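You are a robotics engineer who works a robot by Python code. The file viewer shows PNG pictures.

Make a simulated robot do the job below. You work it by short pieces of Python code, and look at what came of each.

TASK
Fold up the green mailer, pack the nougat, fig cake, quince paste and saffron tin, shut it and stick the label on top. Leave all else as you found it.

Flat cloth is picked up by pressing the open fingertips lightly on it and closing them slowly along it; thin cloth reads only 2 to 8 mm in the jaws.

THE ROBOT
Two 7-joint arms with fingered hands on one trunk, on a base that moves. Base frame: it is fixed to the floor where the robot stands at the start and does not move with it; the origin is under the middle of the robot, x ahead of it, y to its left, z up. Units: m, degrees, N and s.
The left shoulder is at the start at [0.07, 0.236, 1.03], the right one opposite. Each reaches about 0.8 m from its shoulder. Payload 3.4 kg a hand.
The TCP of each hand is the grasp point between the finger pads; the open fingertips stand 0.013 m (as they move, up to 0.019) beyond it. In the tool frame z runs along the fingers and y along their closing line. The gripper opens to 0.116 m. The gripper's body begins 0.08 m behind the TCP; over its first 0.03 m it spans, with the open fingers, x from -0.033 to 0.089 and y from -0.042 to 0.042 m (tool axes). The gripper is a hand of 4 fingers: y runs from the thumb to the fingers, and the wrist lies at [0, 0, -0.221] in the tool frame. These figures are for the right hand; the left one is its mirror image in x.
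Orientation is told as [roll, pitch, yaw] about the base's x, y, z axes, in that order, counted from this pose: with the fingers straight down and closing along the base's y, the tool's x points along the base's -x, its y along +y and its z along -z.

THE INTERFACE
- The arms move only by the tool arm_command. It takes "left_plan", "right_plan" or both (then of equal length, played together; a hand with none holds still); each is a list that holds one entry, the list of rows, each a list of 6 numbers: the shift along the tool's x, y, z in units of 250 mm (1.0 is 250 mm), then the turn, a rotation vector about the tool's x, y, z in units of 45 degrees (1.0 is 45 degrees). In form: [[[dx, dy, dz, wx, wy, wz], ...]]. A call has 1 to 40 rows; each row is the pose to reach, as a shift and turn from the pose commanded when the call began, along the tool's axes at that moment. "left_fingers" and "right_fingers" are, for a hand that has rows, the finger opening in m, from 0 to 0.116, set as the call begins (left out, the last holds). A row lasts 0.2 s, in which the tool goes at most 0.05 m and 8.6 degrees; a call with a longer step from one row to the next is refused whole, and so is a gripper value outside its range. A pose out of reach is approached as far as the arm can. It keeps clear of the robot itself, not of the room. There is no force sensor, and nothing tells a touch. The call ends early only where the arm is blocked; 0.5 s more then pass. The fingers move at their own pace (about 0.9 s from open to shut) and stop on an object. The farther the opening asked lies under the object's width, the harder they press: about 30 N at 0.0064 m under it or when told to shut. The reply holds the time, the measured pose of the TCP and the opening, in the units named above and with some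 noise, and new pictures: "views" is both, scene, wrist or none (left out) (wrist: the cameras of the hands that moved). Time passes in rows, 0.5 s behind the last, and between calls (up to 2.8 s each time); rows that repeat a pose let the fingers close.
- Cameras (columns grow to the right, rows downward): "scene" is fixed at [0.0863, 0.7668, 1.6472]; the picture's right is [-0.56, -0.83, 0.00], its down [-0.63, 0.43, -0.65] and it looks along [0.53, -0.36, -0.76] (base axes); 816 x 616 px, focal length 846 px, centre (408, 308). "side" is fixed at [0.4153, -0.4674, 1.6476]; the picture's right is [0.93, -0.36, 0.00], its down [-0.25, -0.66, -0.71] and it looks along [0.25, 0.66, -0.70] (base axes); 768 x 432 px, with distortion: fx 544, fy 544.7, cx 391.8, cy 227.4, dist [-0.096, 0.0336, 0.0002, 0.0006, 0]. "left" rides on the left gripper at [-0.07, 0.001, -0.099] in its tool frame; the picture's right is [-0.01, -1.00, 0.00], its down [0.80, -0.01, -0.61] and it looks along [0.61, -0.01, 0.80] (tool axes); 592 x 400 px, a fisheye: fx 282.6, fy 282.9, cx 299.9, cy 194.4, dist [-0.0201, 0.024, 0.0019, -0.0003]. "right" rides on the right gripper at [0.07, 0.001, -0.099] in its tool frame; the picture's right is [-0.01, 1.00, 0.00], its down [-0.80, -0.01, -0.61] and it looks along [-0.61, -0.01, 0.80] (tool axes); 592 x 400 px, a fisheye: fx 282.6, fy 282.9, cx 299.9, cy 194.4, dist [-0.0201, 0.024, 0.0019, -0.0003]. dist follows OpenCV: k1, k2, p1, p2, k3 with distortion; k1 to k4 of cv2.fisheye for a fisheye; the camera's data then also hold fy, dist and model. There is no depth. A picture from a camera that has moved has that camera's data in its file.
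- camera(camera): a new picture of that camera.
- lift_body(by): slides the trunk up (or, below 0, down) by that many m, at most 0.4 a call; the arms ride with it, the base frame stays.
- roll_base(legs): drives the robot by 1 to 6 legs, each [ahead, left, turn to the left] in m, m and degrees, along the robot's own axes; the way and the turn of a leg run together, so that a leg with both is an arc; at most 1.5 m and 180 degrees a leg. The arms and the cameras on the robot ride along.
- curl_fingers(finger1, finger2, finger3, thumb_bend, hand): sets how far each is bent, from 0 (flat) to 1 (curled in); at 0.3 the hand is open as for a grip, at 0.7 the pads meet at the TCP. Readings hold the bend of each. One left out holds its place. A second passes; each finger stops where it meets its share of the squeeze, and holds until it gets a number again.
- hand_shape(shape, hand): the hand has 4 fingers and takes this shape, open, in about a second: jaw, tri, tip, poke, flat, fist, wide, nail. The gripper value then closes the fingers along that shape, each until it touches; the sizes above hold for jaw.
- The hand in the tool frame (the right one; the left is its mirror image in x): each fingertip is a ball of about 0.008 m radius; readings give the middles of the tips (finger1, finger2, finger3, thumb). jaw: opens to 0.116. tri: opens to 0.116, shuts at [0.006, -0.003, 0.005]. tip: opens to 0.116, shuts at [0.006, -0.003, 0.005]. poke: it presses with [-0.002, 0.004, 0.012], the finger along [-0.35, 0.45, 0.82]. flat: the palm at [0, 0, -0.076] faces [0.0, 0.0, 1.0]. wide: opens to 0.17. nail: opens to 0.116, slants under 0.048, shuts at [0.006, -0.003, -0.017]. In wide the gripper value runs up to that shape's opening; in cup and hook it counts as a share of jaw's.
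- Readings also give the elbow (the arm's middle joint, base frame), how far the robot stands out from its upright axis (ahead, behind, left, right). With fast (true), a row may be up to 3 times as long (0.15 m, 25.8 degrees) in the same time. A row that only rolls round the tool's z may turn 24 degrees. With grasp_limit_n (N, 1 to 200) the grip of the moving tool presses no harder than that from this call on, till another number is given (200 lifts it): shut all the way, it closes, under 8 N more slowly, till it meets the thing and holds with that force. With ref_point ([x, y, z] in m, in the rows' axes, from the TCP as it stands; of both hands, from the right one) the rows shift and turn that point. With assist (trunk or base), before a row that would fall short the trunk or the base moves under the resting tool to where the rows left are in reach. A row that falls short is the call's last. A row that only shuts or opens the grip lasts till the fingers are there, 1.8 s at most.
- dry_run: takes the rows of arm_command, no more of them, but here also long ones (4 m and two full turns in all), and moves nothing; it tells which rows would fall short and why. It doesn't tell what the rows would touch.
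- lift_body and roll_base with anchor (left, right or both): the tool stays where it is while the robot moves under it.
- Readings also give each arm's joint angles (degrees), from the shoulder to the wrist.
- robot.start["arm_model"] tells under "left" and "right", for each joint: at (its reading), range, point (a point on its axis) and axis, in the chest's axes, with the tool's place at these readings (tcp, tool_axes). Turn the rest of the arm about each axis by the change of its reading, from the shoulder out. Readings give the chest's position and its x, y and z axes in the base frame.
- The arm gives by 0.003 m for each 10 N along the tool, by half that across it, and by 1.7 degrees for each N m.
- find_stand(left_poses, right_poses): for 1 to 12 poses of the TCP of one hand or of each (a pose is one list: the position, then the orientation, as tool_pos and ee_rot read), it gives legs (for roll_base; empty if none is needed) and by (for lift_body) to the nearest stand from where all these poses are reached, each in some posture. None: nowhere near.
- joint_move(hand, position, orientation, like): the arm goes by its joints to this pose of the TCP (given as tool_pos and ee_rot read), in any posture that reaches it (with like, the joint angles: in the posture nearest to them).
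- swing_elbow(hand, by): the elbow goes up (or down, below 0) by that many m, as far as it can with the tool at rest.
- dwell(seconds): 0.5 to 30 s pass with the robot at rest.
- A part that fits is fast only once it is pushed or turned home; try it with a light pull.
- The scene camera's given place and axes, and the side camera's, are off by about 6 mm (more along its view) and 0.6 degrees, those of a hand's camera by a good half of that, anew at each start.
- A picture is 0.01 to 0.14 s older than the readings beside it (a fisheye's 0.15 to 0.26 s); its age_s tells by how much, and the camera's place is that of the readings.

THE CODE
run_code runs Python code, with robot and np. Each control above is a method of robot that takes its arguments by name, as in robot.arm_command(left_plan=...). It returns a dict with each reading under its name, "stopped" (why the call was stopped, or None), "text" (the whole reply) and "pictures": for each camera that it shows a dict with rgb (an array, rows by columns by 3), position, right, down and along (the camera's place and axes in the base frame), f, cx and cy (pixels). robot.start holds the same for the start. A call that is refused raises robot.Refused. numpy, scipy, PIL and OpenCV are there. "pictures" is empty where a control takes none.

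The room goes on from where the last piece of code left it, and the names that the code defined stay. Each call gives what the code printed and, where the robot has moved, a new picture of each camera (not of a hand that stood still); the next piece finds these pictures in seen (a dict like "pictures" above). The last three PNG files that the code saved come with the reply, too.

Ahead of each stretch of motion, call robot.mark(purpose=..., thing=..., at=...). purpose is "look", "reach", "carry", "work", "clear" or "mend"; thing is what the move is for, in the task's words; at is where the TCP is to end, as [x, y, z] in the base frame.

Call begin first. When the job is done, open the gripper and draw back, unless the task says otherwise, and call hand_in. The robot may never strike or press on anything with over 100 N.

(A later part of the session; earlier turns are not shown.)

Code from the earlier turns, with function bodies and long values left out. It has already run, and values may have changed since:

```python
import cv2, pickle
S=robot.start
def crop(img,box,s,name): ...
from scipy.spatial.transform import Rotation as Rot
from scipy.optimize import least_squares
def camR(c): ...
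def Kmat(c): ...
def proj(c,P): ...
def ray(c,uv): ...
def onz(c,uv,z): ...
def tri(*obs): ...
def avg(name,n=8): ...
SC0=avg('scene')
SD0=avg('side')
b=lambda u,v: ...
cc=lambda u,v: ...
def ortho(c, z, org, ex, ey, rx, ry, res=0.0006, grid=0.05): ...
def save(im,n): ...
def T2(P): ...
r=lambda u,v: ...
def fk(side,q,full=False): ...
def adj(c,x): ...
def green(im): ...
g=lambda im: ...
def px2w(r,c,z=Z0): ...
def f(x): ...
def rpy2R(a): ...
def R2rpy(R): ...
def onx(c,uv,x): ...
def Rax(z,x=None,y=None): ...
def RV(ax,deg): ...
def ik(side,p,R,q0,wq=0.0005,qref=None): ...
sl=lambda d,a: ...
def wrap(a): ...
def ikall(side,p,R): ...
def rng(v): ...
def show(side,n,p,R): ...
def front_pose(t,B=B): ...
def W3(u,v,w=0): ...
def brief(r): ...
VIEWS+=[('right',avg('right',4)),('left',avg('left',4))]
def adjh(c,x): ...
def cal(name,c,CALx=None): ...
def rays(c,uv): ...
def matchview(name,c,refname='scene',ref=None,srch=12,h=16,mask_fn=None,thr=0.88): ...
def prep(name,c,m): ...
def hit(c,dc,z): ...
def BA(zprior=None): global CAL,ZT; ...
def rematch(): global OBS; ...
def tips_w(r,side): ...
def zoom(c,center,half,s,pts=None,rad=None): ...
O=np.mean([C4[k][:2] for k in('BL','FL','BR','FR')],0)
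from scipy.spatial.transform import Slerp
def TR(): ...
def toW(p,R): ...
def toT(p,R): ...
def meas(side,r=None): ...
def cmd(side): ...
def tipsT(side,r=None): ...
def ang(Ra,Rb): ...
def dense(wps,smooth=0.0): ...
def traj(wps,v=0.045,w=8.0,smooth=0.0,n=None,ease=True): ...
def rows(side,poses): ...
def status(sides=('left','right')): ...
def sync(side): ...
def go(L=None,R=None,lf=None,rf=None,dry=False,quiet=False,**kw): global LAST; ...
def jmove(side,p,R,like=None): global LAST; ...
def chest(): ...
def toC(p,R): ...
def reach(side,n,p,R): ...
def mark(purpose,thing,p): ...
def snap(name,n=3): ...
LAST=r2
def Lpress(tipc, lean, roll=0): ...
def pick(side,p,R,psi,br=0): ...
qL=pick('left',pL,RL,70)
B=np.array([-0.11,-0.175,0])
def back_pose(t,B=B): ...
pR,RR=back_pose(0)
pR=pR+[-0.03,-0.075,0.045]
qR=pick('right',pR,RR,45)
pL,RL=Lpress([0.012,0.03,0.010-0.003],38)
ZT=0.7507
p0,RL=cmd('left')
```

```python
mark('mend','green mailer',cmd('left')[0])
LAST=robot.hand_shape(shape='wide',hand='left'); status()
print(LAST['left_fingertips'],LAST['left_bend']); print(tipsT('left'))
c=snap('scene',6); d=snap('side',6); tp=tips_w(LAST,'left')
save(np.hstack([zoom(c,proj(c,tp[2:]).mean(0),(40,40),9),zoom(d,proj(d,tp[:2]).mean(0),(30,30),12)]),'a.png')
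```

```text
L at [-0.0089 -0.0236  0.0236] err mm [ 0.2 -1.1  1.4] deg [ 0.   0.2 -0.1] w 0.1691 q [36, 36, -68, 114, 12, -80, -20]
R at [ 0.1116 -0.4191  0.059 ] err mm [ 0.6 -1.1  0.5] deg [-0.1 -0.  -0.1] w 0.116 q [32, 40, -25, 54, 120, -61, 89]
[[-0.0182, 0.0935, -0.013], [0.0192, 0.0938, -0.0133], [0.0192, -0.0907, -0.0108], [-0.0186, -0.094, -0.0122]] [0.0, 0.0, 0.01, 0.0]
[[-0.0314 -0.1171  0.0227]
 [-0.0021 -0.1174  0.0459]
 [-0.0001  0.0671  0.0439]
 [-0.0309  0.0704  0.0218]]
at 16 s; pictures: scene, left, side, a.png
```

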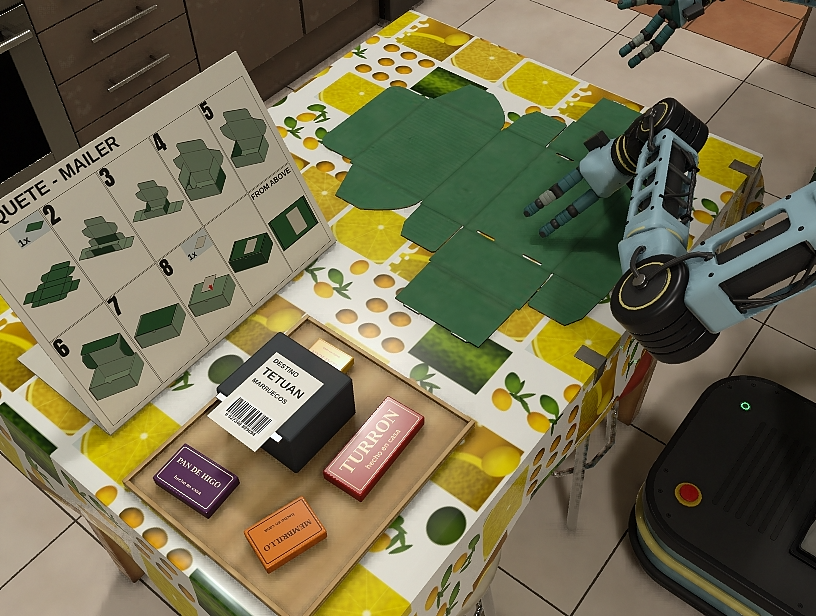

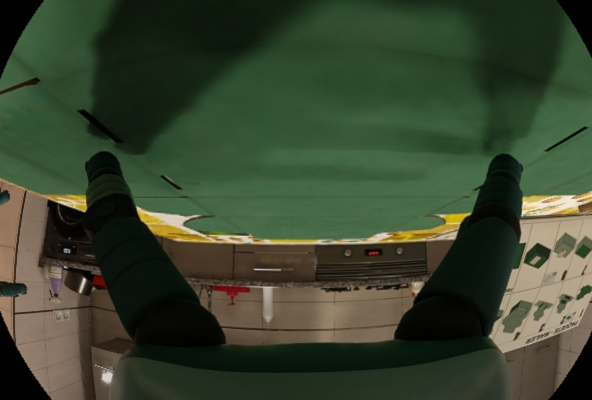

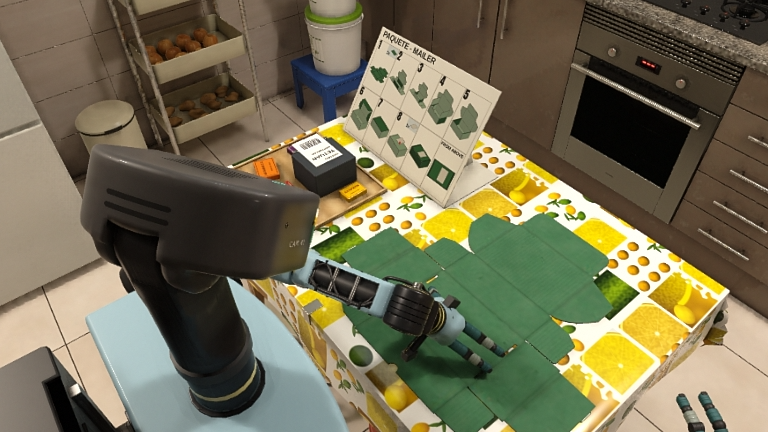

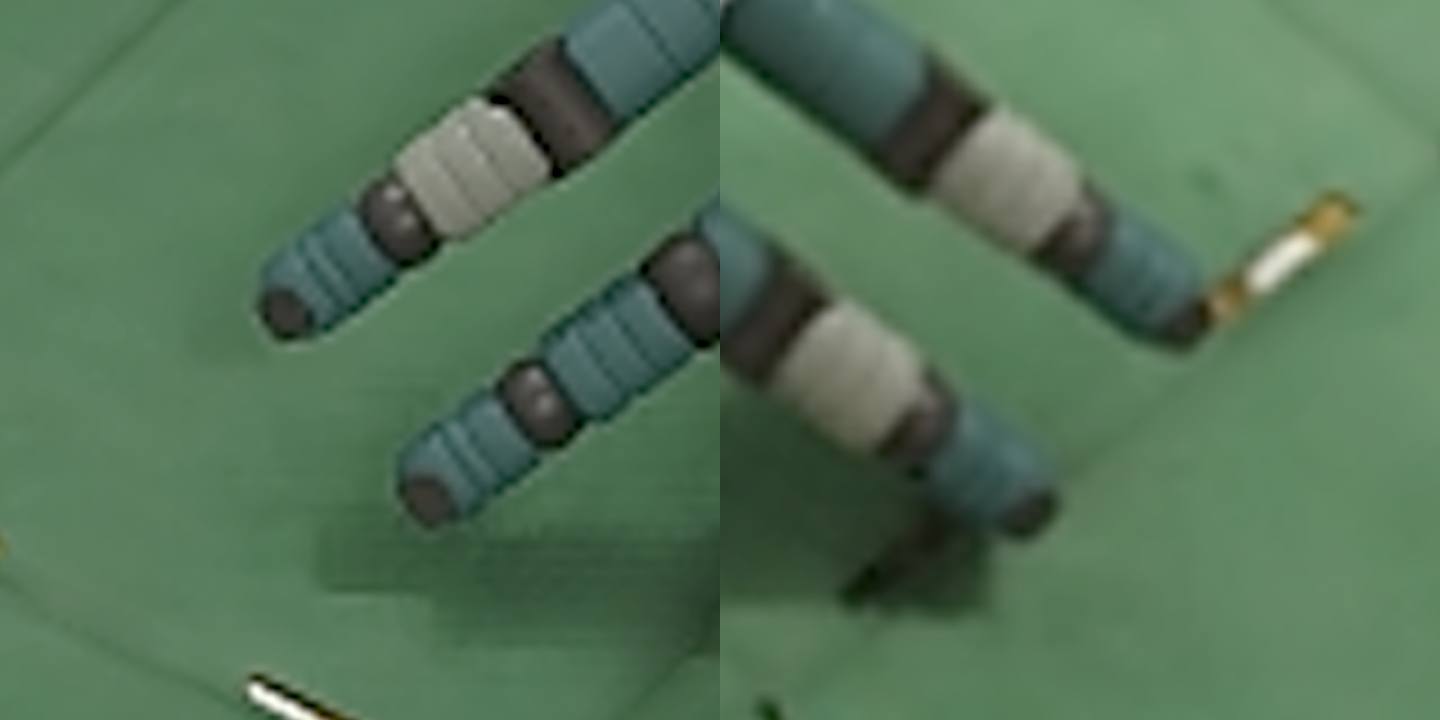

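```python
TW=np.array([-0.0184,0,-0.0126])
pL=np.array([0.012,0.009,0.006])-RL@TW
mark('carry','green mailer',pL+B)
pa=pL+[0,0,0.012]; pb=pL+B*0.15
go(L=traj([cmd('left'),(pa,RL)],v=0.025,ease=False)+traj([(pa,RL),(pL,RL)],v=0.006,ease=False)+[(pL,RL)]+traj([(pL,RL),(pb,RL)],v=0.011))
print(tipsT('left'),LAST['left_fingertips'])
```

```text
L at [ 0.0169 -0.0169  0.0096] err mm [-0.8  0.3  2.2] deg [ 0.5  0.2 -0.1] w 0.1678 q [38, 34, -67, 107, 13, -76, -23]
R at [ 0.1106 -0.4186  0.0573] err mm [-0.4 -0.6 -1.2] deg [-0.1  0.1 -0.1] w 0.116 q [32, 40, -25, 54, 120, -61, 89]
[[-0.0089 -0.114   0.0106]
 [ 0.0238 -0.1109  0.0311]
 [ 0.0256  0.0736  0.0307]
 [-0.005   0.0762  0.0102]] [[-0.0192, 0.0971, -0.0172], [0.0192, 0.0938, -0.0133], [0.0192, -0.0907, -0.0108], [-0.0175, -0.0931, -0.0133]]
at 19 s; pictures: scene, left, side
```

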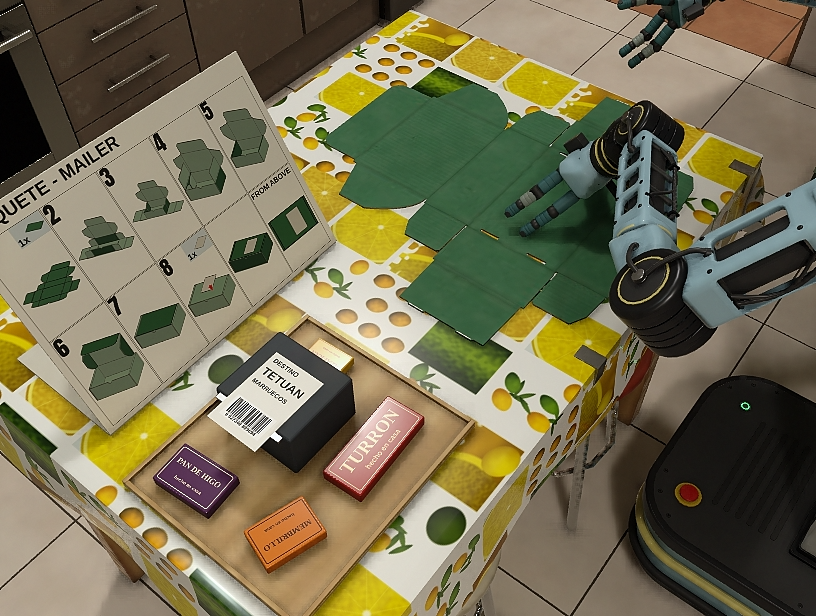

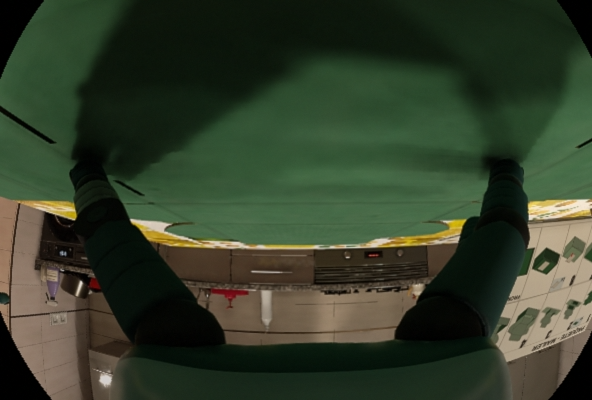

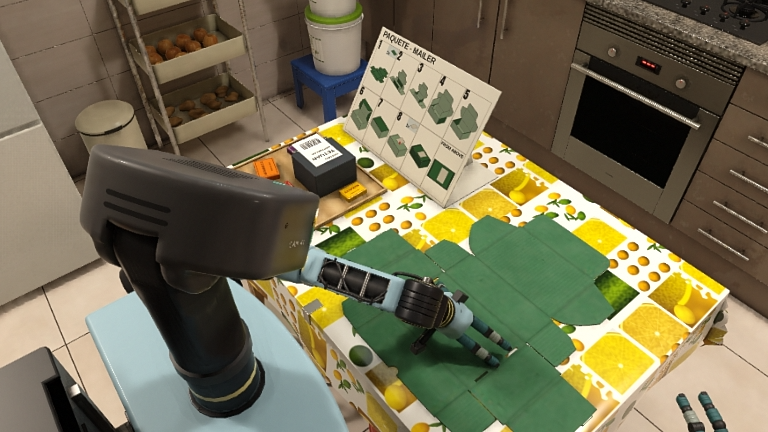

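```python
lib2='''
HB=0.0765; WB=0.1172; HW=0.084; LL=0.1505; LT=0.075; WE=0.115; WL_=0.107; HS=0.085; ST=0.006; HI_=0.0815
def H(R=np.eye(3),t=(0,0,0)):
    M_=np.eye(4); M_[:3,:3]=R; M_[:3,3]=t; return M_
BOX=dict(u=0,v=0,yaw=0,w=0.001,roll=0,pitch=0,front=0,back=0,lid=0,tuck=0,efL=0,efR=0,ebL=0,ebR=0,sL=0,sR=0,tL=0,tR=0,iL=0,iR=0,wL=0,wR=0)
def frames(b):
    F={}; F['base']=H(RV([0,0,1],b['yaw'])@RV([0,1,0],b['pitch'])@RV([1,0,0],b['roll']),(b['u'],b['v'],b['w']))
    F['front']=F['base']@H(RV([0,1,0],b['front']),(-HB,0,0))
    F['back']=F['base']@H(RV([0,-1,0],b['back']),(HB,0,0))
    F['lid']=F['back']@H(RV([0,-1,0],b['lid']),(HW,0,0))
    F['tuck']=F['lid']@H(RV([0,-1,0],b['tuck']),(LL,0,0))
    for n,s in(('L',1),('R',-1)):
        F['ef'+n]=F['front']@H(RV([s,0,0],b['ef'+n]),(0,s*WE,0))
        F['eb'+n]=F['back']@H(RV([s,0,0],b['eb'+n]),(0,s*WE,0))
        F['w'+n]=F['lid']@H(RV([s,0,0],b['w'+n]),(0,s*WL_,0))
        F['s'+n]=F['base']@H(RV([s,0,0],b['s'+n]),(0,s*WB,0))
        F['t'+n]=F['s'+n]@H(RV([s,0,0],b['t'+n]),(0,s*HS,0))
        F['i'+n]=F['t'+n]@H(RV([s,0,0],b['i'+n]),(0,s*ST,0))
    return F
POLY={'base':[(-HB,-WB),(-HB,WB),(HB,WB),(HB,-WB)],
'front':[(0,-WE),(-0.083,-WE),(-0.083,-0.011),(-0.076,-0.008),(-0.073,0),(-0.076,0.008),(-0.083,0.011),(-0.083,WE),(0,WE)],
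'back':[(0,-WE),(HW,-WE),(HW,WE),(0,WE)],'lid':[(0,-WL_),(LL,-WL_),(LL,WL_),(0,WL_)],
'tuck':[(0,-0.103),(0.055,-0.102),(0.069,-0.097),(LT,-0.084),(LT,0.084),(0.069,0.097),(0.055,0.102),(0,0.103)]}
_ear=[(0.003,0),(0.003,0.070),(0.006,0.073),(0.065,0.073),(0.078,0.047),(0.081,0)]
_wing=[(0.002,0),(0.006,0.018),(0.018,0.039),(0.038,0.058),(0.062,0.075),(0.116,0.075),(0.142,0)]
for n,s in(('L',1),('R',-1)):
    POLY['ef'+n]=[(-x,s*y) for x,y in _ear]; POLY['eb'+n]=[(x,s*y) for x,y in _ear]; POLY['w'+n]=[(x,s*y) for x,y in _wing]
    POLY['s'+n]=[(-0.0775,0),(-0.0775,s*HS),(0.0775,s*HS),(0.0775,0)]; POLY['t'+n]=[(-0.074,0),(-0.074,s*ST),(0.074,s*ST),(0.074,0)]
    POLY['i'+n]=[(-0.074,0),(-0.0705,s*HI_),(-0.054,s*HI_),(-0.053,s*(HI_+.003)),(-0.028,s*(HI_+.003)),(-0.027,s*HI_),(0.027,s*HI_),(0.028,s*(HI_+.003)),(0.053,s*(HI_+.003)),(0.054,s*HI_),(0.0705,s*HI_),(0.074,0)]
SLOT=[[(a*0.025,s*0.1095),(a*0.056,s*0.1095),(a*0.056,s*0.1145),(a*0.025,s*0.1145)] for a in(1,-1) for s in(1,-1)]
def ptT(b,panel,xy,F=None):
    F=F or frames(b); xy=np.atleast_2d(np.array(xy,float)); X=np.zeros((len(xy),4)); X[:,:xy.shape[1]]=xy; X[:,3]=1
    return (X@F[panel].T)[:,:3]
def TW_(P): return np.atleast_2d(P)@TR().T+np.r_[O,ZT]
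def over(c,b=None,box=None,s=2,gam=0.7,only=None,pts=None):
    h,w=c['rgb'].shape[:2]; x0,y0,x1,y1=box or (0,0,w,h)
    Mx=np.array([[s,0,-x0*s+(s-1)/2],[0,s,-y0*s+(s-1)/2]],float)
    im=cv2.warpAffine(c['rgb'],Mx,(int((x1-x0)*s),int((y1-y0)*s)),flags=cv2.INTER_CUBIC); im=(255*(im/255.)**gam).astype(np.uint8)
    if b is not None:
        F=frames(b)
        for k,pl in list(POLY.items())+[('base',q) for q in SLOT]:
            if only and k not in only: continue
            P=ptT(b,k,pl,F); P2=np.roll(P,-1,0)
            D=np.vstack([np.linspace(p,q,max(2,int(np.linalg.norm(p-q)/0.004))) for p,q in zip(P,P2)]); Wd=TW_(D)
            ok=((Wd-c['position'])@c['along'])/np.linalg.norm(Wd-c['position'],axis=1)>0.25
            uv=np.c_[proj(c,Wd),np.ones(len(D))]@Mx.T
            col={'b':(255,0,0),'f':(255,0,0),'e':(255,255,0),'s':(0,255,255),'t':(255,0,255),'i':(255,0,255),'l':(255,128,0),'w':(255,255,255)}[k[0]]
            for p in uv[ok]:
                if abs(p).max()<5000: cv2.circle(im,(int(round(p[0])),int(round(p[1]))),1,col,-1)
    for P in (pts if pts is not None else []):
        q=Mx@np.r_[proj(c,TW_(P))[0],1]; cv2.circle(im,(int(q[0]),int(q[1])),5,(255,0,0),1,cv2.LINE_AA)
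    return im
def unz(uv,box,s): return (box[0]+(uv[0]-(s-1)/2)/s,box[1]+(uv[1]-(s-1)/2)/s)
def gmask(c):
    h=cv2.cvtColor(c['rgb'],cv2.COLOR_RGB2HSV); return ((h[...,0]>52)&(h[...,0]<82)&(h[...,1]>55)&(h[...,2]>45)&(h[...,2]<175))
def fitflat(cams,b,panels=None,rng_=0.012):
    # pose (u,v,yaw) of the blank from green/not-green edges
    b=dict(b)
    for it in range(3):
        F=frames(b); E=[]
        for c in cams:
            gm=gmask(c).astype(np.float32); lum=c['rgb'][...,0].astype(np.float32)
            for k,pl in POLY.items():
                if panels and k not in panels: continue
                pl=np.array(pl); cen=pl.mean(0)
                for p,q in zip(pl,np.roll(pl,-1,0)):
                    L=np.linalg.norm(q-p)
                    if L<0.02: continue
                    n=np.array([q[1]-p[1],p[0]-q[0]])/L; n*=np.sign(n@((p+q)/2-cen))
                    for t in np.linspace(0.15,0.85,int(L/0.01)):
                        m=p+t*(q-p); ds=np.arange(-rng_,rng_,0.0003)
                        uv=proj(c,TW_(ptT(b,k,m+ds[:,None]*n,F))).astype(np.float32)
                        if uv.min()<1 or uv[:,0].max()>gm.shape[1]-2 or uv[:,1].max()>gm.shape[0]-2: continue
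                        gg=cv2.remap(gm,uv[None,:,0],uv[None,:,1],cv2.INTER_LINEAR)[0]; ll=cv2.remap(lum,uv[None,:,0],uv[None,:,1],cv2.INTER_LINEAR)[0]
                        if gg[:5].min()<0.9 or ll[-5:].min()<140: continue
                        thr=(ll[:5].mean()+ll[-5:].mean())/2; j=np.argmax(ll>thr)
                        if gg[:max(1,j-10)].mean()<0.9: continue
                        E.append((k,m,n,ptT(b,k,m+ds[j]*n,F)[0]))
        def f(x):
            b2=dict(b,u=x[0],v=x[1],yaw=x[2]*100); F=frames(b2); Fi={k:np.linalg.inv(F[k]) for k in F}
            return np.array([((Fi[k]@np.r_[P,1])[:2]-m)@n for k,m,n,P in E])/0.001
        s=least_squares(f,[b['u'],b['v'],b['yaw']/100],loss='soft_l1'); b.update(u=s.x[0],v=s.x[1],yaw=s.x[2]*100); rng_=max(0.005,rng_*0.6)
    print('fit u %.4f v %.4f yaw %.2f n %d mad %.2f'%(b['u'],b['v'],b['yaw'],len(E),np.median(np.abs(s.fun))))
    return b
'''
open('lib2.py','w').write(lib2); exec(lib2)
BA(zprior=0.7503)
b0=fitflat([cal('scene',SC0),cal('side',SD0)],BOX)
c=snap('scene'); d=snap('side'); b1=fitflat([c,d],dict(BOX,v=-0.006))
save(over(cal('scene',SC0),b0,(300,70,720,360),3),'a.png')
```

```text
ZT 0.7502999205341988 +- 0.0002925604840898619 res mm [0.18 0.44 0.5  0.25 0.41 0.19 0.38 0.82]
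scene [-0.0052  0.0086 -0.0039  0.0104 -0.0016  0.003 ]
side [-0.0005  0.0008 -0.0043 -0.004   0.0033 -0.0041]
right [ 0.003  -0.0012  0.0022  0.0016 -0.0013  0.0019]
left [-0.0012 -0.0036 -0.0024  0.0008  0.0002  0.006 ]
fit u 0.0009 v 0.0011 yaw -0.19 n 158 mad 0.84
fit u -0.0023 v -0.0046 yaw -0.09 n 113 mad 0.71
at 19 s; pictures: a.png
```

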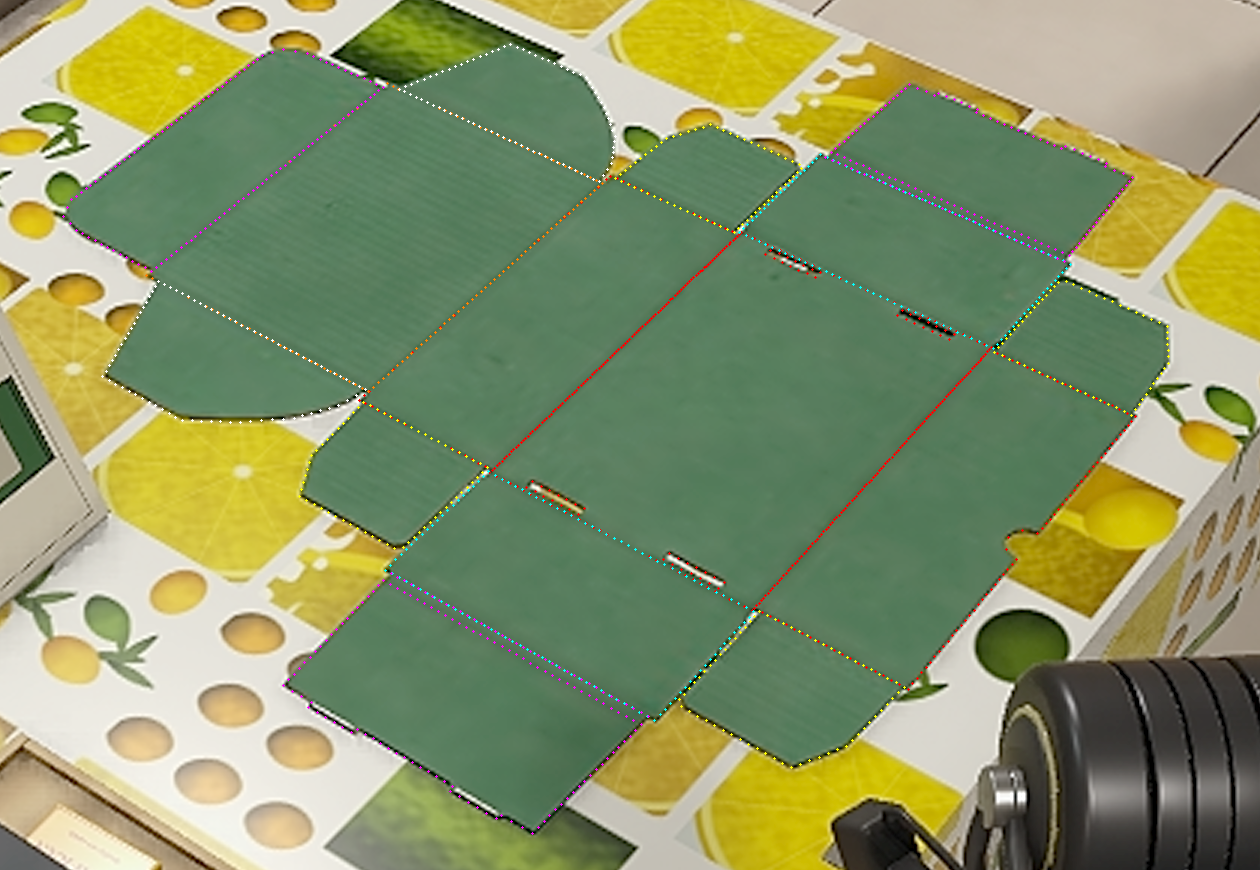

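```python
p0,RL=cmd('left'); p1=p0+[0,0,-0.006]
mark('carry','green mailer',p1+B*0.85)
go(L=traj([(p0,RL),(p1,RL)],v=0.004,ease=False)+traj([(p1,RL),(p1+B*0.15,RL)],v=0.011))
print(tipsT('left'),LAST['left_fingertips'])
c=snap('scene'); d=snap('side'); b2_=fitflat([c,d],dict(b1,u=b1['u']-0.008,v=b1['v']-0.013),rng_=0.02)
```

```text
L at [ 0.0016 -0.0412  0.0096] err mm [0.3 2.3 7.8] deg [-0.   0.6  0.2] w 0.1688 q [37, 31, -68, 108, 10, -79, -21]
R at [ 0.1092 -0.4183  0.0588] err mm [-1.8 -0.3 -0.1] deg [-0.1 -0.  -0.1] w 0.116 q [32, 40, -26, 53, 120, -61, 89]
[[-0.022  -0.1363  0.0084]
 [ 0.0091 -0.135   0.0318]
 [ 0.01    0.0495  0.0298]
 [-0.0224  0.0542  0.0086]] [[-0.0197, 0.095, -0.0135], [0.0192, 0.0938, -0.0133], [0.0192, -0.0907, -0.0108], [-0.0194, -0.0955, -0.0136]]
fit u -0.0041 v -0.0074 yaw -0.24 n 131 mad 0.87
at 21 s; pictures: scene, left, side
```

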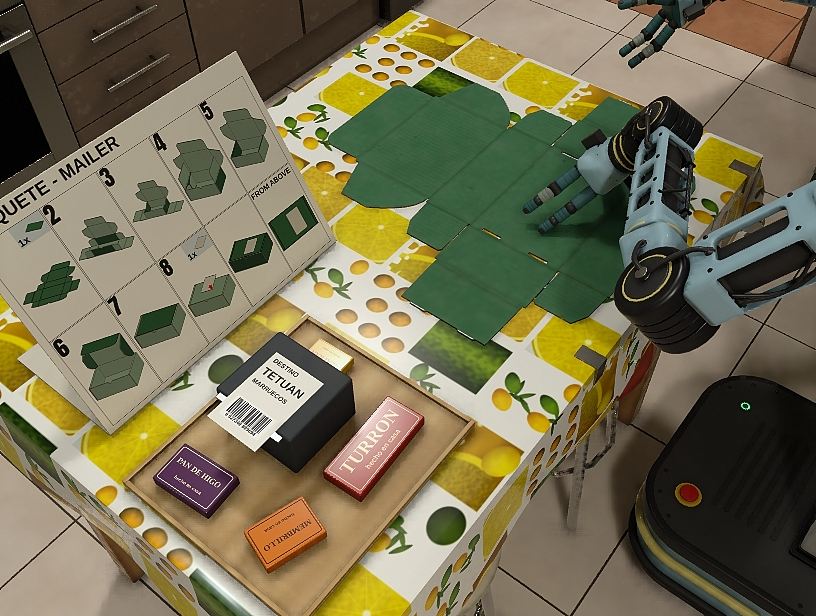

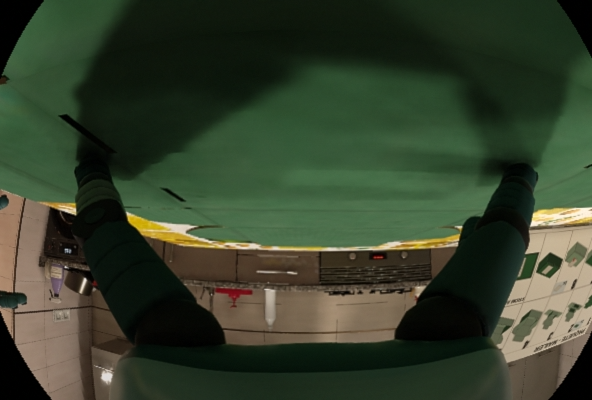

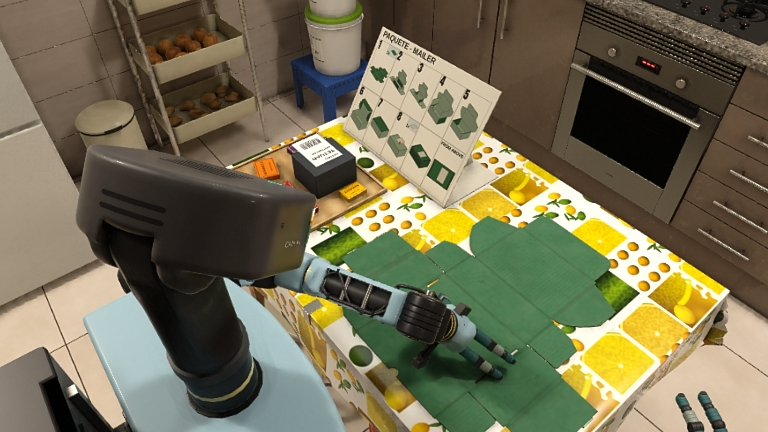

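```python
BX=b2_
RL2=RV([1,0,0],-10)@RV([0,-1,0],28)@Rax([0,0,-1],x=[1,0,0])
TL=np.array([-0.019,-0.066,0.005])
print((RL2@np.array(S['left_fingertips']).T).T)
tA=np.array([0.0845,0.193,0.0062]); pA=tA-RL2@TL
RR2=Rax([0.574*np.cos(np.radians(58)),0.819*np.cos(np.radians(58)),-np.sin(np.radians(58))],x=[0.819,-0.574,0])
TRr=np.array([-0.019,0.066,0.005]); tB=np.array([0.087,-0.232,0.0078]); pB=tB-RR2@TRr
print((RR2@np.array(S['right_fingertips']).T).T+pB)
reach('left','A',pA,RL2); reach('right','B',pB,RR2)
p0,R0_=cmd('left'); pr0,Rr0=cmd('right')
wl=[(p0,R0_),(p0+[0,0,0.04],R0_),(pA+[0,0,0.04],RL2),(pA+[0,0,0.012],RL2)]
wr=[(pr0,Rr0),(pr0+[0,0.04,0.07],Slerp([0,1],Rot.from_matrix([Rr0,RR2]))(0.3).as_matrix()),(pB+[0,0,0.05],RR2),(pB+[0,0,0.012],RR2)]
n=max(len(traj(wl,v=0.04)),len(traj(wr,v=0.04)))
Lp=traj(wl,v=0.04,smooth=0.012,n=n)+traj([wl[-1],(pA,RL2)],v=0.006,ease=False); Rp=traj(wr,v=0.04,smooth=0.012,n=n)+traj([wr[-1],(pB,RR2)],v=0.006,ease=False)
dB=B-[BX['u'],BX['v'],0]+[-0.005,-0.006,0]
go(L=Lp+traj([(pA,RL2),(pA+dB,RL2)],v=0.02),R=Rp+traj([(pB,RR2),(pB+dB,RR2)],v=0.02),dry=True)
mark('mend','green mailer',pA)
go(L=Lp,R=Rp,lf=0.116)
print(tipsT('left'),tipsT('right'))
```

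```text
[[-0.015  -0.0675 -0.0011]
 [ 0.0187 -0.0641  0.0155]
 [ 0.0192  0.0657 -0.0076]
 [-0.0151  0.063  -0.0244]]
[[ 0.118  -0.2536  0.0078]
 [ 0.0869 -0.2325  0.0078]
 [ 0.1512 -0.1401  0.0774]
 [ 0.1822 -0.1625  0.0781]]
l A d=0.46 b0: -36..129 | b1: 9..129 ('best', [69, 0, 46, 49, -57, 88, 55, -58, -53, 56])
r B d=0.53 b0: -27..141 | b1: -3..144 ('best', [90, 1, 74, 25, -90, 61, -87, 47, -25, 48])
every row is in reach
left fingertips at the last pose, as now bent (base frame): [[0.762, -0.072, 0.801], [0.793, -0.058, 0.817], [0.738, 0.115, 0.784], [0.704, 0.106, 0.768]]
right fingertips at the last pose, as now bent (base frame): [[0.892, -0.336, 0.758], [0.856, -0.325, 0.758], [0.888, -0.218, 0.828], [0.925, -0.229, 0.828]]
L at [0.0992 0.1302 0.0311] err mm [ 0.3 -0.1  0.3] deg [ 0.3 -0.   0. ] w 0.1164 q [43, 48, -52, 89, 52, -60, -54]
R at [ 0.1326 -0.1984  0.0485] err mm [-0.6  0.8  1.5] deg [-0.1  0.1  0.3] w 0.116 q [59, 22, -61, 63, 71, -60, 154]
[[0.0854 0.0628 0.0291]
 [0.1183 0.0661 0.0468]
 [0.1179 0.1959 0.0248]
 [0.0859 0.1946 0.0075]] [[ 0.1177 -0.2529  0.0093]
 [ 0.0864 -0.232   0.0093]
 [ 0.1503 -0.1392  0.0787]
 [ 0.1815 -0.1614  0.0795]]
at 24 s; pictures: scene, right, left, side
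```

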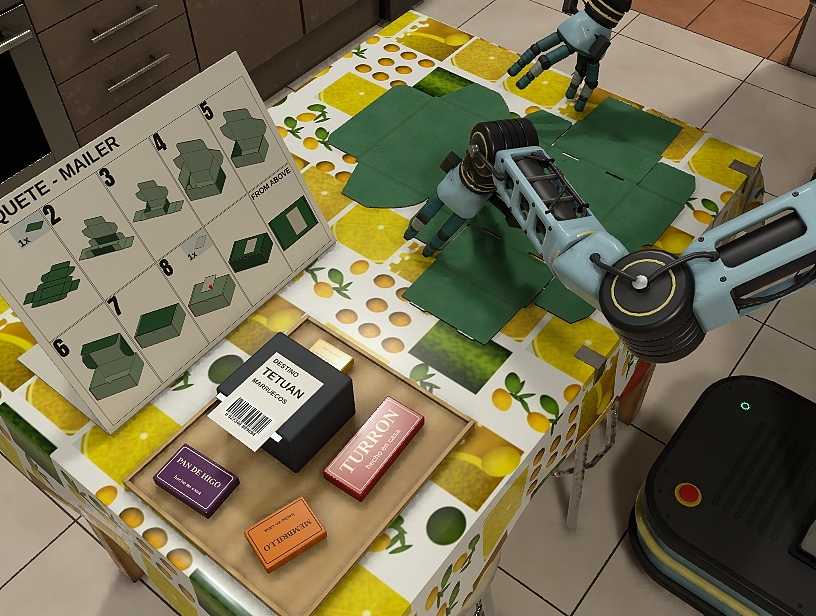

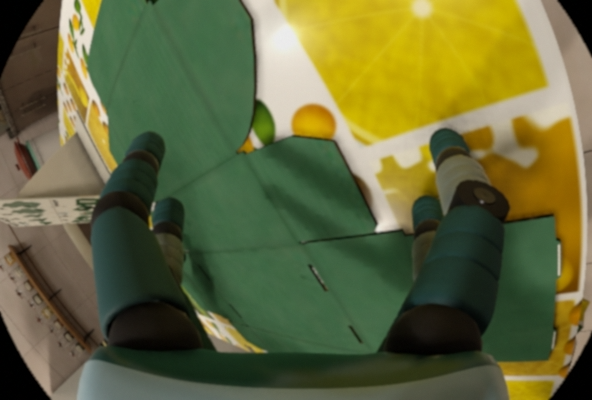

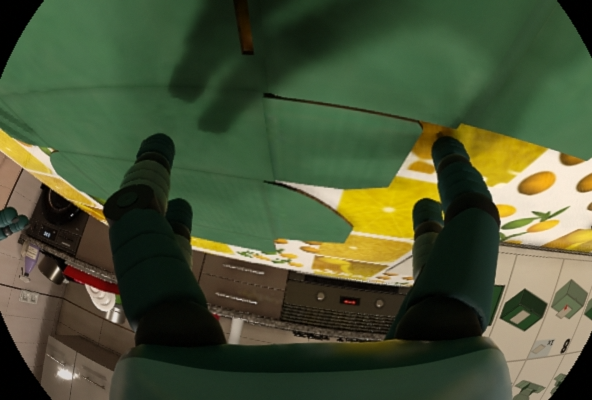

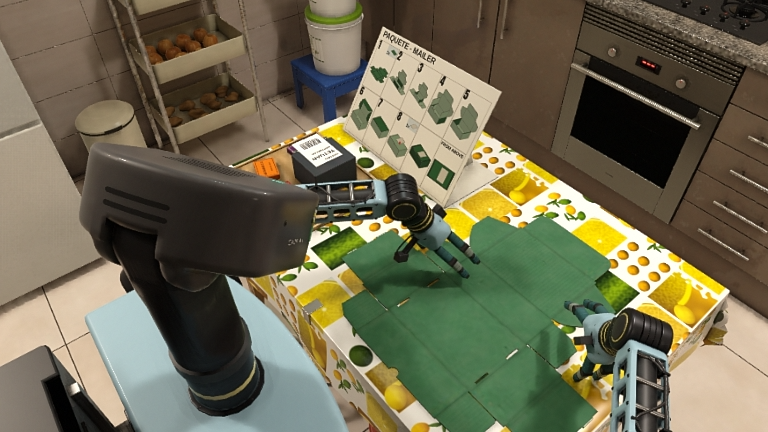

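```python
VIEWS+=[('left',avg('left',4)),('right',avg('right',4))]
pA,RL2=cmd('left'); pB,RR2=cmd('right')
dL=B-[BX['u'],BX['v'],0]+[-0.006,-0.008,-0.0005]; dR=dL+[-0.005,0,0]
mark('carry','green mailer',pA+dL)
f_=0.3
n=6
go(L=traj([(pA,RL2),(pA+dL*f_*[1,1,0]+[0,0,-0.0005],RL2)],n=n),R=traj([(pB,RR2),(pB+[-0.007,-0.003,-0.0005],RR2),(pB+dL*f_*[1,1,0]+[-0.005,0,-0.0005],RR2)],n=n))
print(tipsT('left')[3],tipsT('right')[1])
c=snap('scene'); d=snap('side'); b3=fitflat([c,d],dict(BX,u=BX['u']-0.027,v=BX['v']-0.045),rng_=0.02)
```

```text
L at [0.0665 0.0784 0.0333] err mm [1.1 0.8 3. ] deg [ 0.9 -0.2 -0. ] w 0.1164 q [41, 47, -54, 99, 45, -65, -43]
R at [ 0.0936 -0.2507  0.0487] err mm [-1.   1.3  2.2] deg [-0.1  0.1  0.2] w 0.1156 q [52, 36, -58, 79, 72, -61, 156]
[0.0523 0.142  0.0093] [ 0.0483 -0.2825  0.0098]
fit u -0.0305 v -0.0496 yaw -0.05 n 150 mad 0.91
at 25 s; pictures: scene, right, left, side
```

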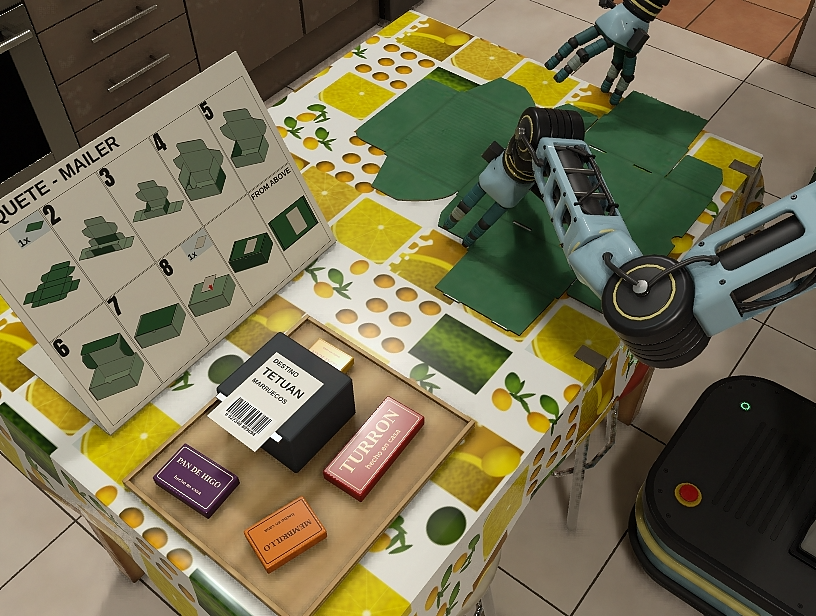

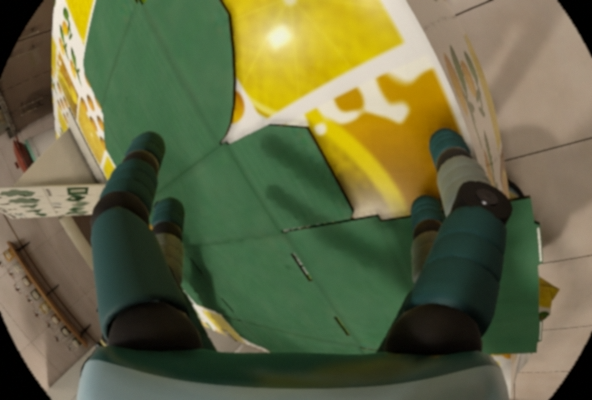

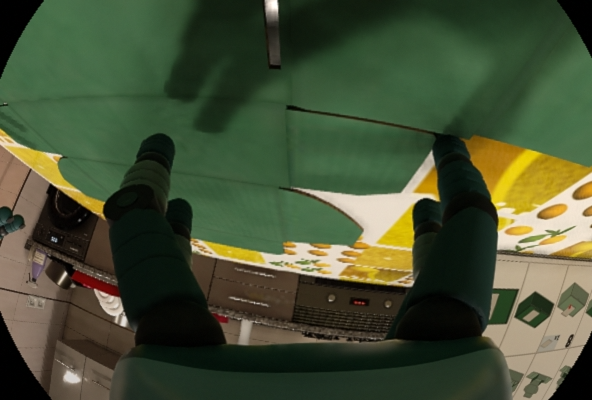

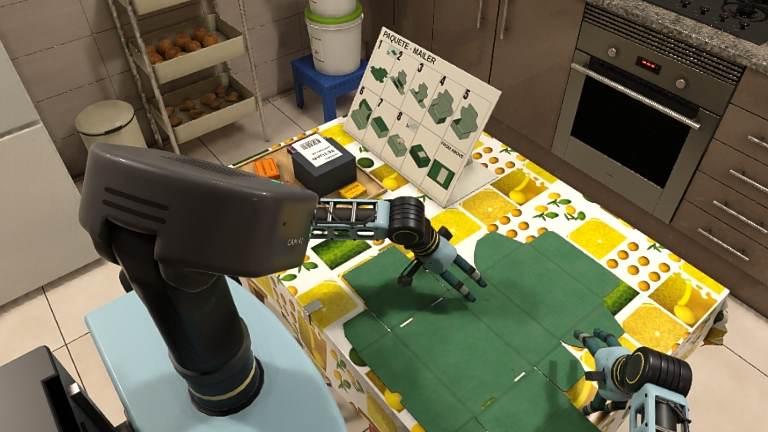

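```python
BX=b3
pA,RL2=cmd('left'); pB,RR2=cmd('right')
dd=B-[BX['u'],BX['v'],0]
n=10
wr=[(pB,RR2),(pB+dd*0.4,RR2),(pB+dd*0.6+[0.003,0,-0.005],RR2),(pB+dd+[0.003,0,-0.005],RR2)]
go(L=traj([(pA,RL2),(pA+dd,RL2)],n=n),R=traj(wr,n=n))
print(tipsT('left')[3],tipsT('right')[1])
c=snap('scene'); d=snap('side'); BX=fitflat([c,d],dict(BX,u=B[0],v=B[1]),rng_=0.02)
save(over(c,BX,(400,30,816,340),3),'a.png'); save(over(snap('right'),BX,s=2),'b.png')
```

```text
L at [-0.014  -0.0462  0.0308] err mm [0.2 1.5 0.5] deg [ 1.  -0.2 -0.1] w 0.1171 q [37, 35, -61, 112, 27, -78, -23]
R at [ 0.0168 -0.3781  0.0429] err mm [-1.2 -0.8  1.4] deg [ 0.2 -0.1  0.2] w 0.1155 q [39, 62, -52, 96, 85, -55, 146]
[-0.0291  0.0183  0.0082] [-0.0294 -0.4116  0.0044]
fit u -0.1099 v -0.1745 yaw 0.09 n 89 mad 0.59
at 28 s; pictures: scene, right, left, side, a.png, b.png
```

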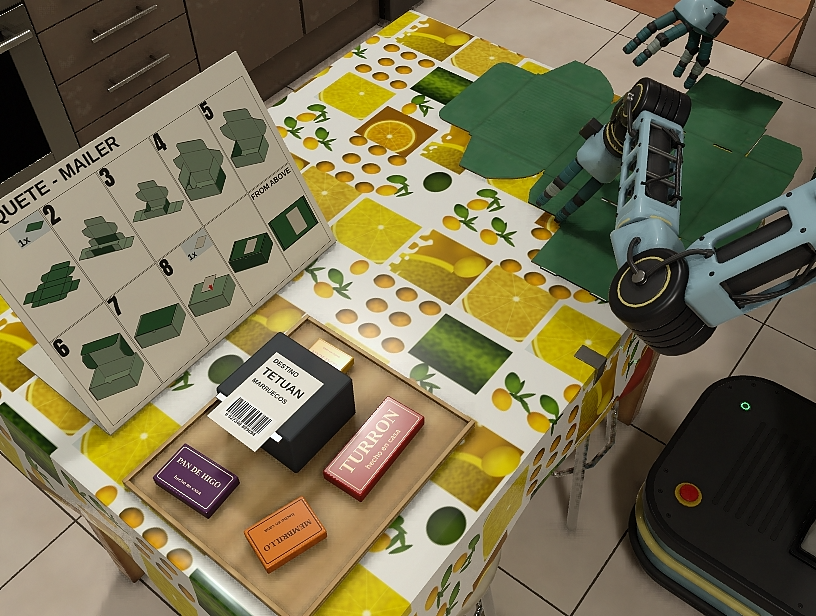

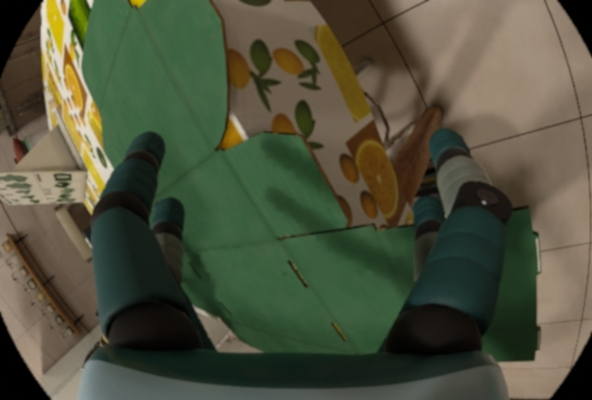

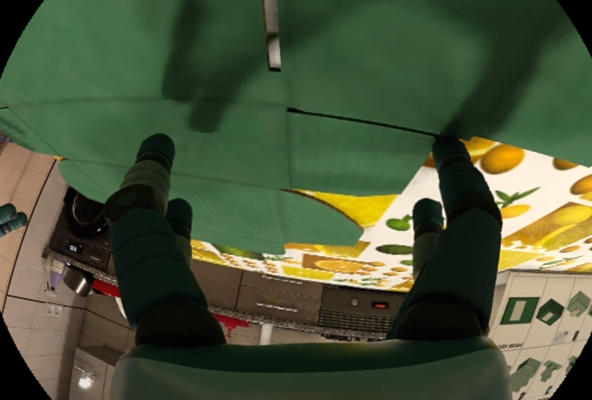

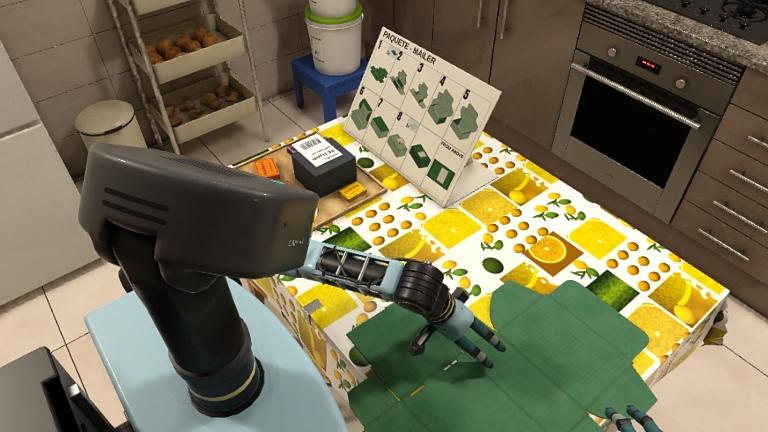

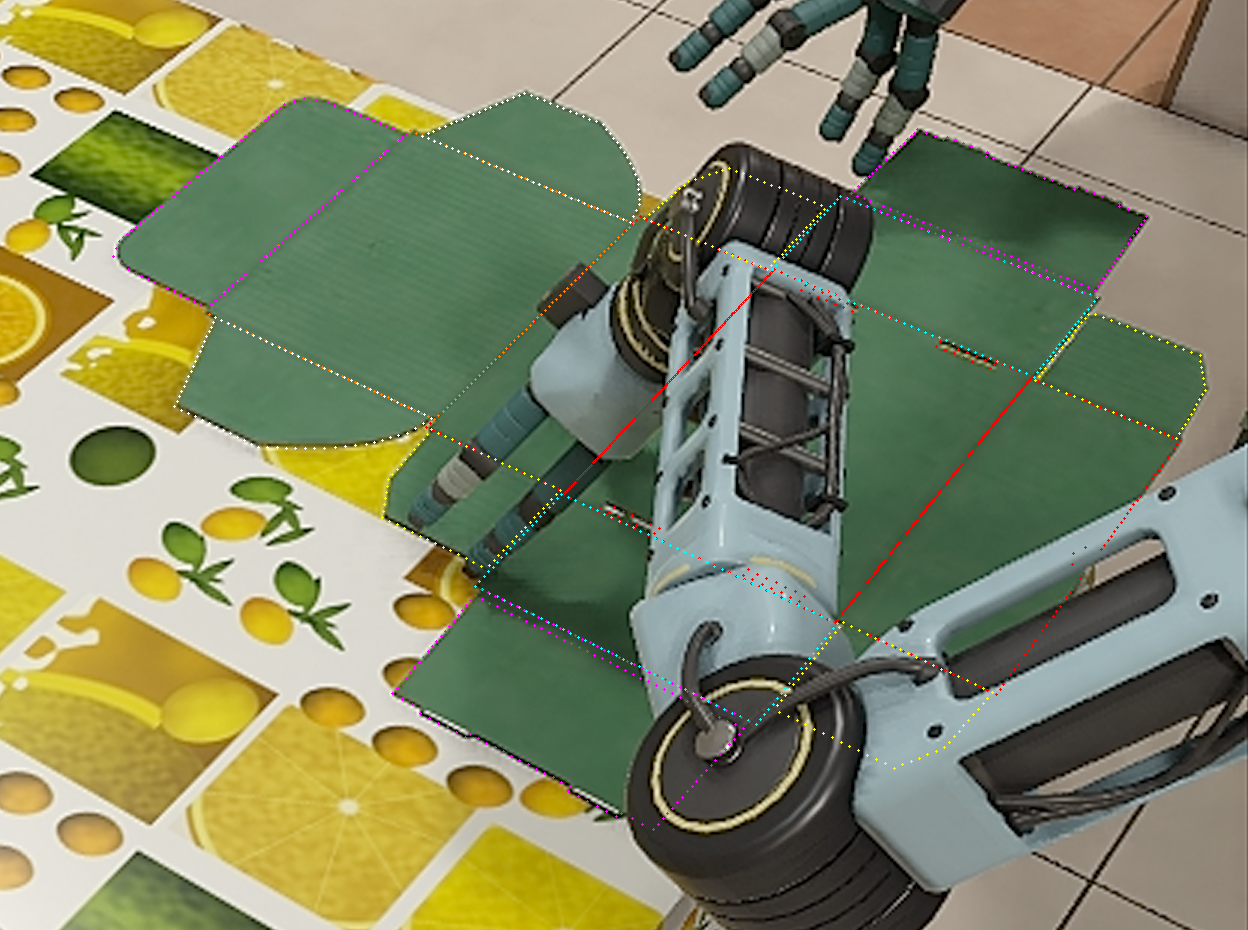

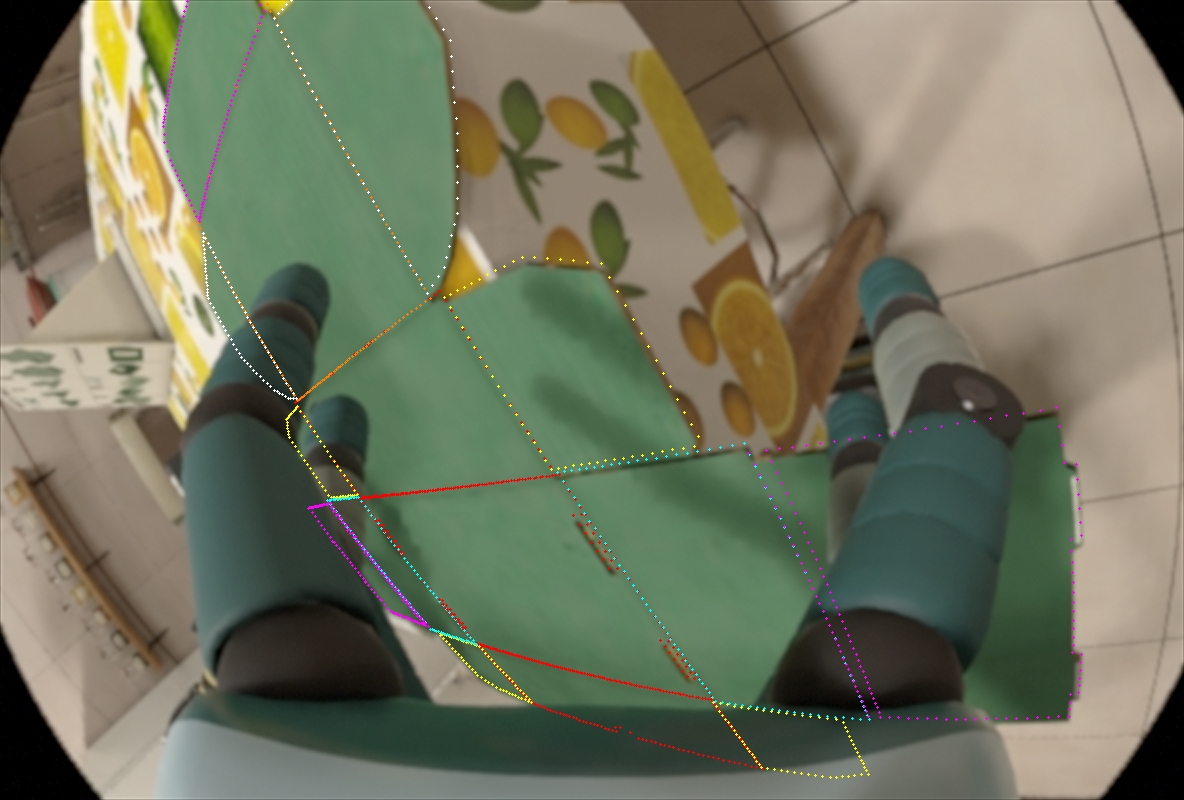

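```python
B=np.array([BX['u'],BX['v'],0])
pH,RH=Lpress(B+[0.012,0.03,0.0062],38)
p0,R0_=cmd('left'); pr0,Rr0=cmd('right')
wl=[(p0,R0_),(p0+[0.004,0.004,0.03],R0_),(pH+[0,0,0.035],RH),(pH+[0,0,0.012],RH)]
pW,RW=back_pose(0,B); pW=pW+[0,0,-0.005]
wr=[(pr0,Rr0),(pr0+[0.03,-0.03,0.01],Slerp([0,1],Rot.from_matrix([Rr0,RW]))(0.3).as_matrix()),(pW+[-0.022,-0.05,0.008],RW),(pW+[-0.015,-0.033,0.002],RW)]
n=max(len(traj(wl,v=0.035)),len(traj(wr,v=0.035)))
Lp=traj(wl,smooth=0.01,n=n)+traj([wl[-1],(pH,RH)],n=3,ease=False); Rp=traj(wr,smooth=0.01,n=n)+traj([wr[-1],(pW,RW)],n=3,ease=False)
arc=traj([(pW,RW)]+[back_pose(t,B) for t in range(3,126,2)],v=0.03,w=8)
print(len(Rp),len(arc)); go(R=(Rp+arc)[:40],dry=True)
mark('reach','green mailer',pW)
go(L=Lp,R=Rp,rf=0.05)
print(tipsT('left'),tipsT('right'),LAST['right_fingertips'])
save(over(snap('right'),BX,s=2),'b.png')
```

```text
10 19
every row is in reach
right fingertips at the last pose, as now bent (base frame): [[0.75, -0.249, 0.94], [0.771, -0.242, 0.909], [0.667, -0.274, 0.833], [0.647, -0.281, 0.865]]
L at [-0.087  -0.145   0.0256] err mm [-1.  -0.5  3.8] deg [-0.2 -0.2  0.2] w 0.1153 q [38, 15, -81, 111, 2, -96, -8]
R at [ 0.1411 -0.3431  0.0068] err mm [-0.  -0.6 -0.2] deg [0.1 0.1 0.2] w 0.0493 q [40, 27, -33, 36, 121, -57, 80]
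[[-0.0981 -0.2112  0.0103]
 [-0.0699 -0.2107  0.0348]
 [-0.0697 -0.0791  0.0334]
 [-0.0993 -0.0784  0.0112]] [[ 0.1526 -0.3589 -0.0249]
 [ 0.1215 -0.3376 -0.0264]
 [ 0.1347 -0.3201  0.0367]
 [ 0.1661 -0.3412  0.0365]] [[0.0186, 0.0319, 0.0048], [-0.0191, 0.0335, 0.0051], [-0.0184, -0.0333, 0.0041], [0.0194, -0.0334, 0.0047]]
at 30 s; pictures: scene, right, left, side, b.png
```

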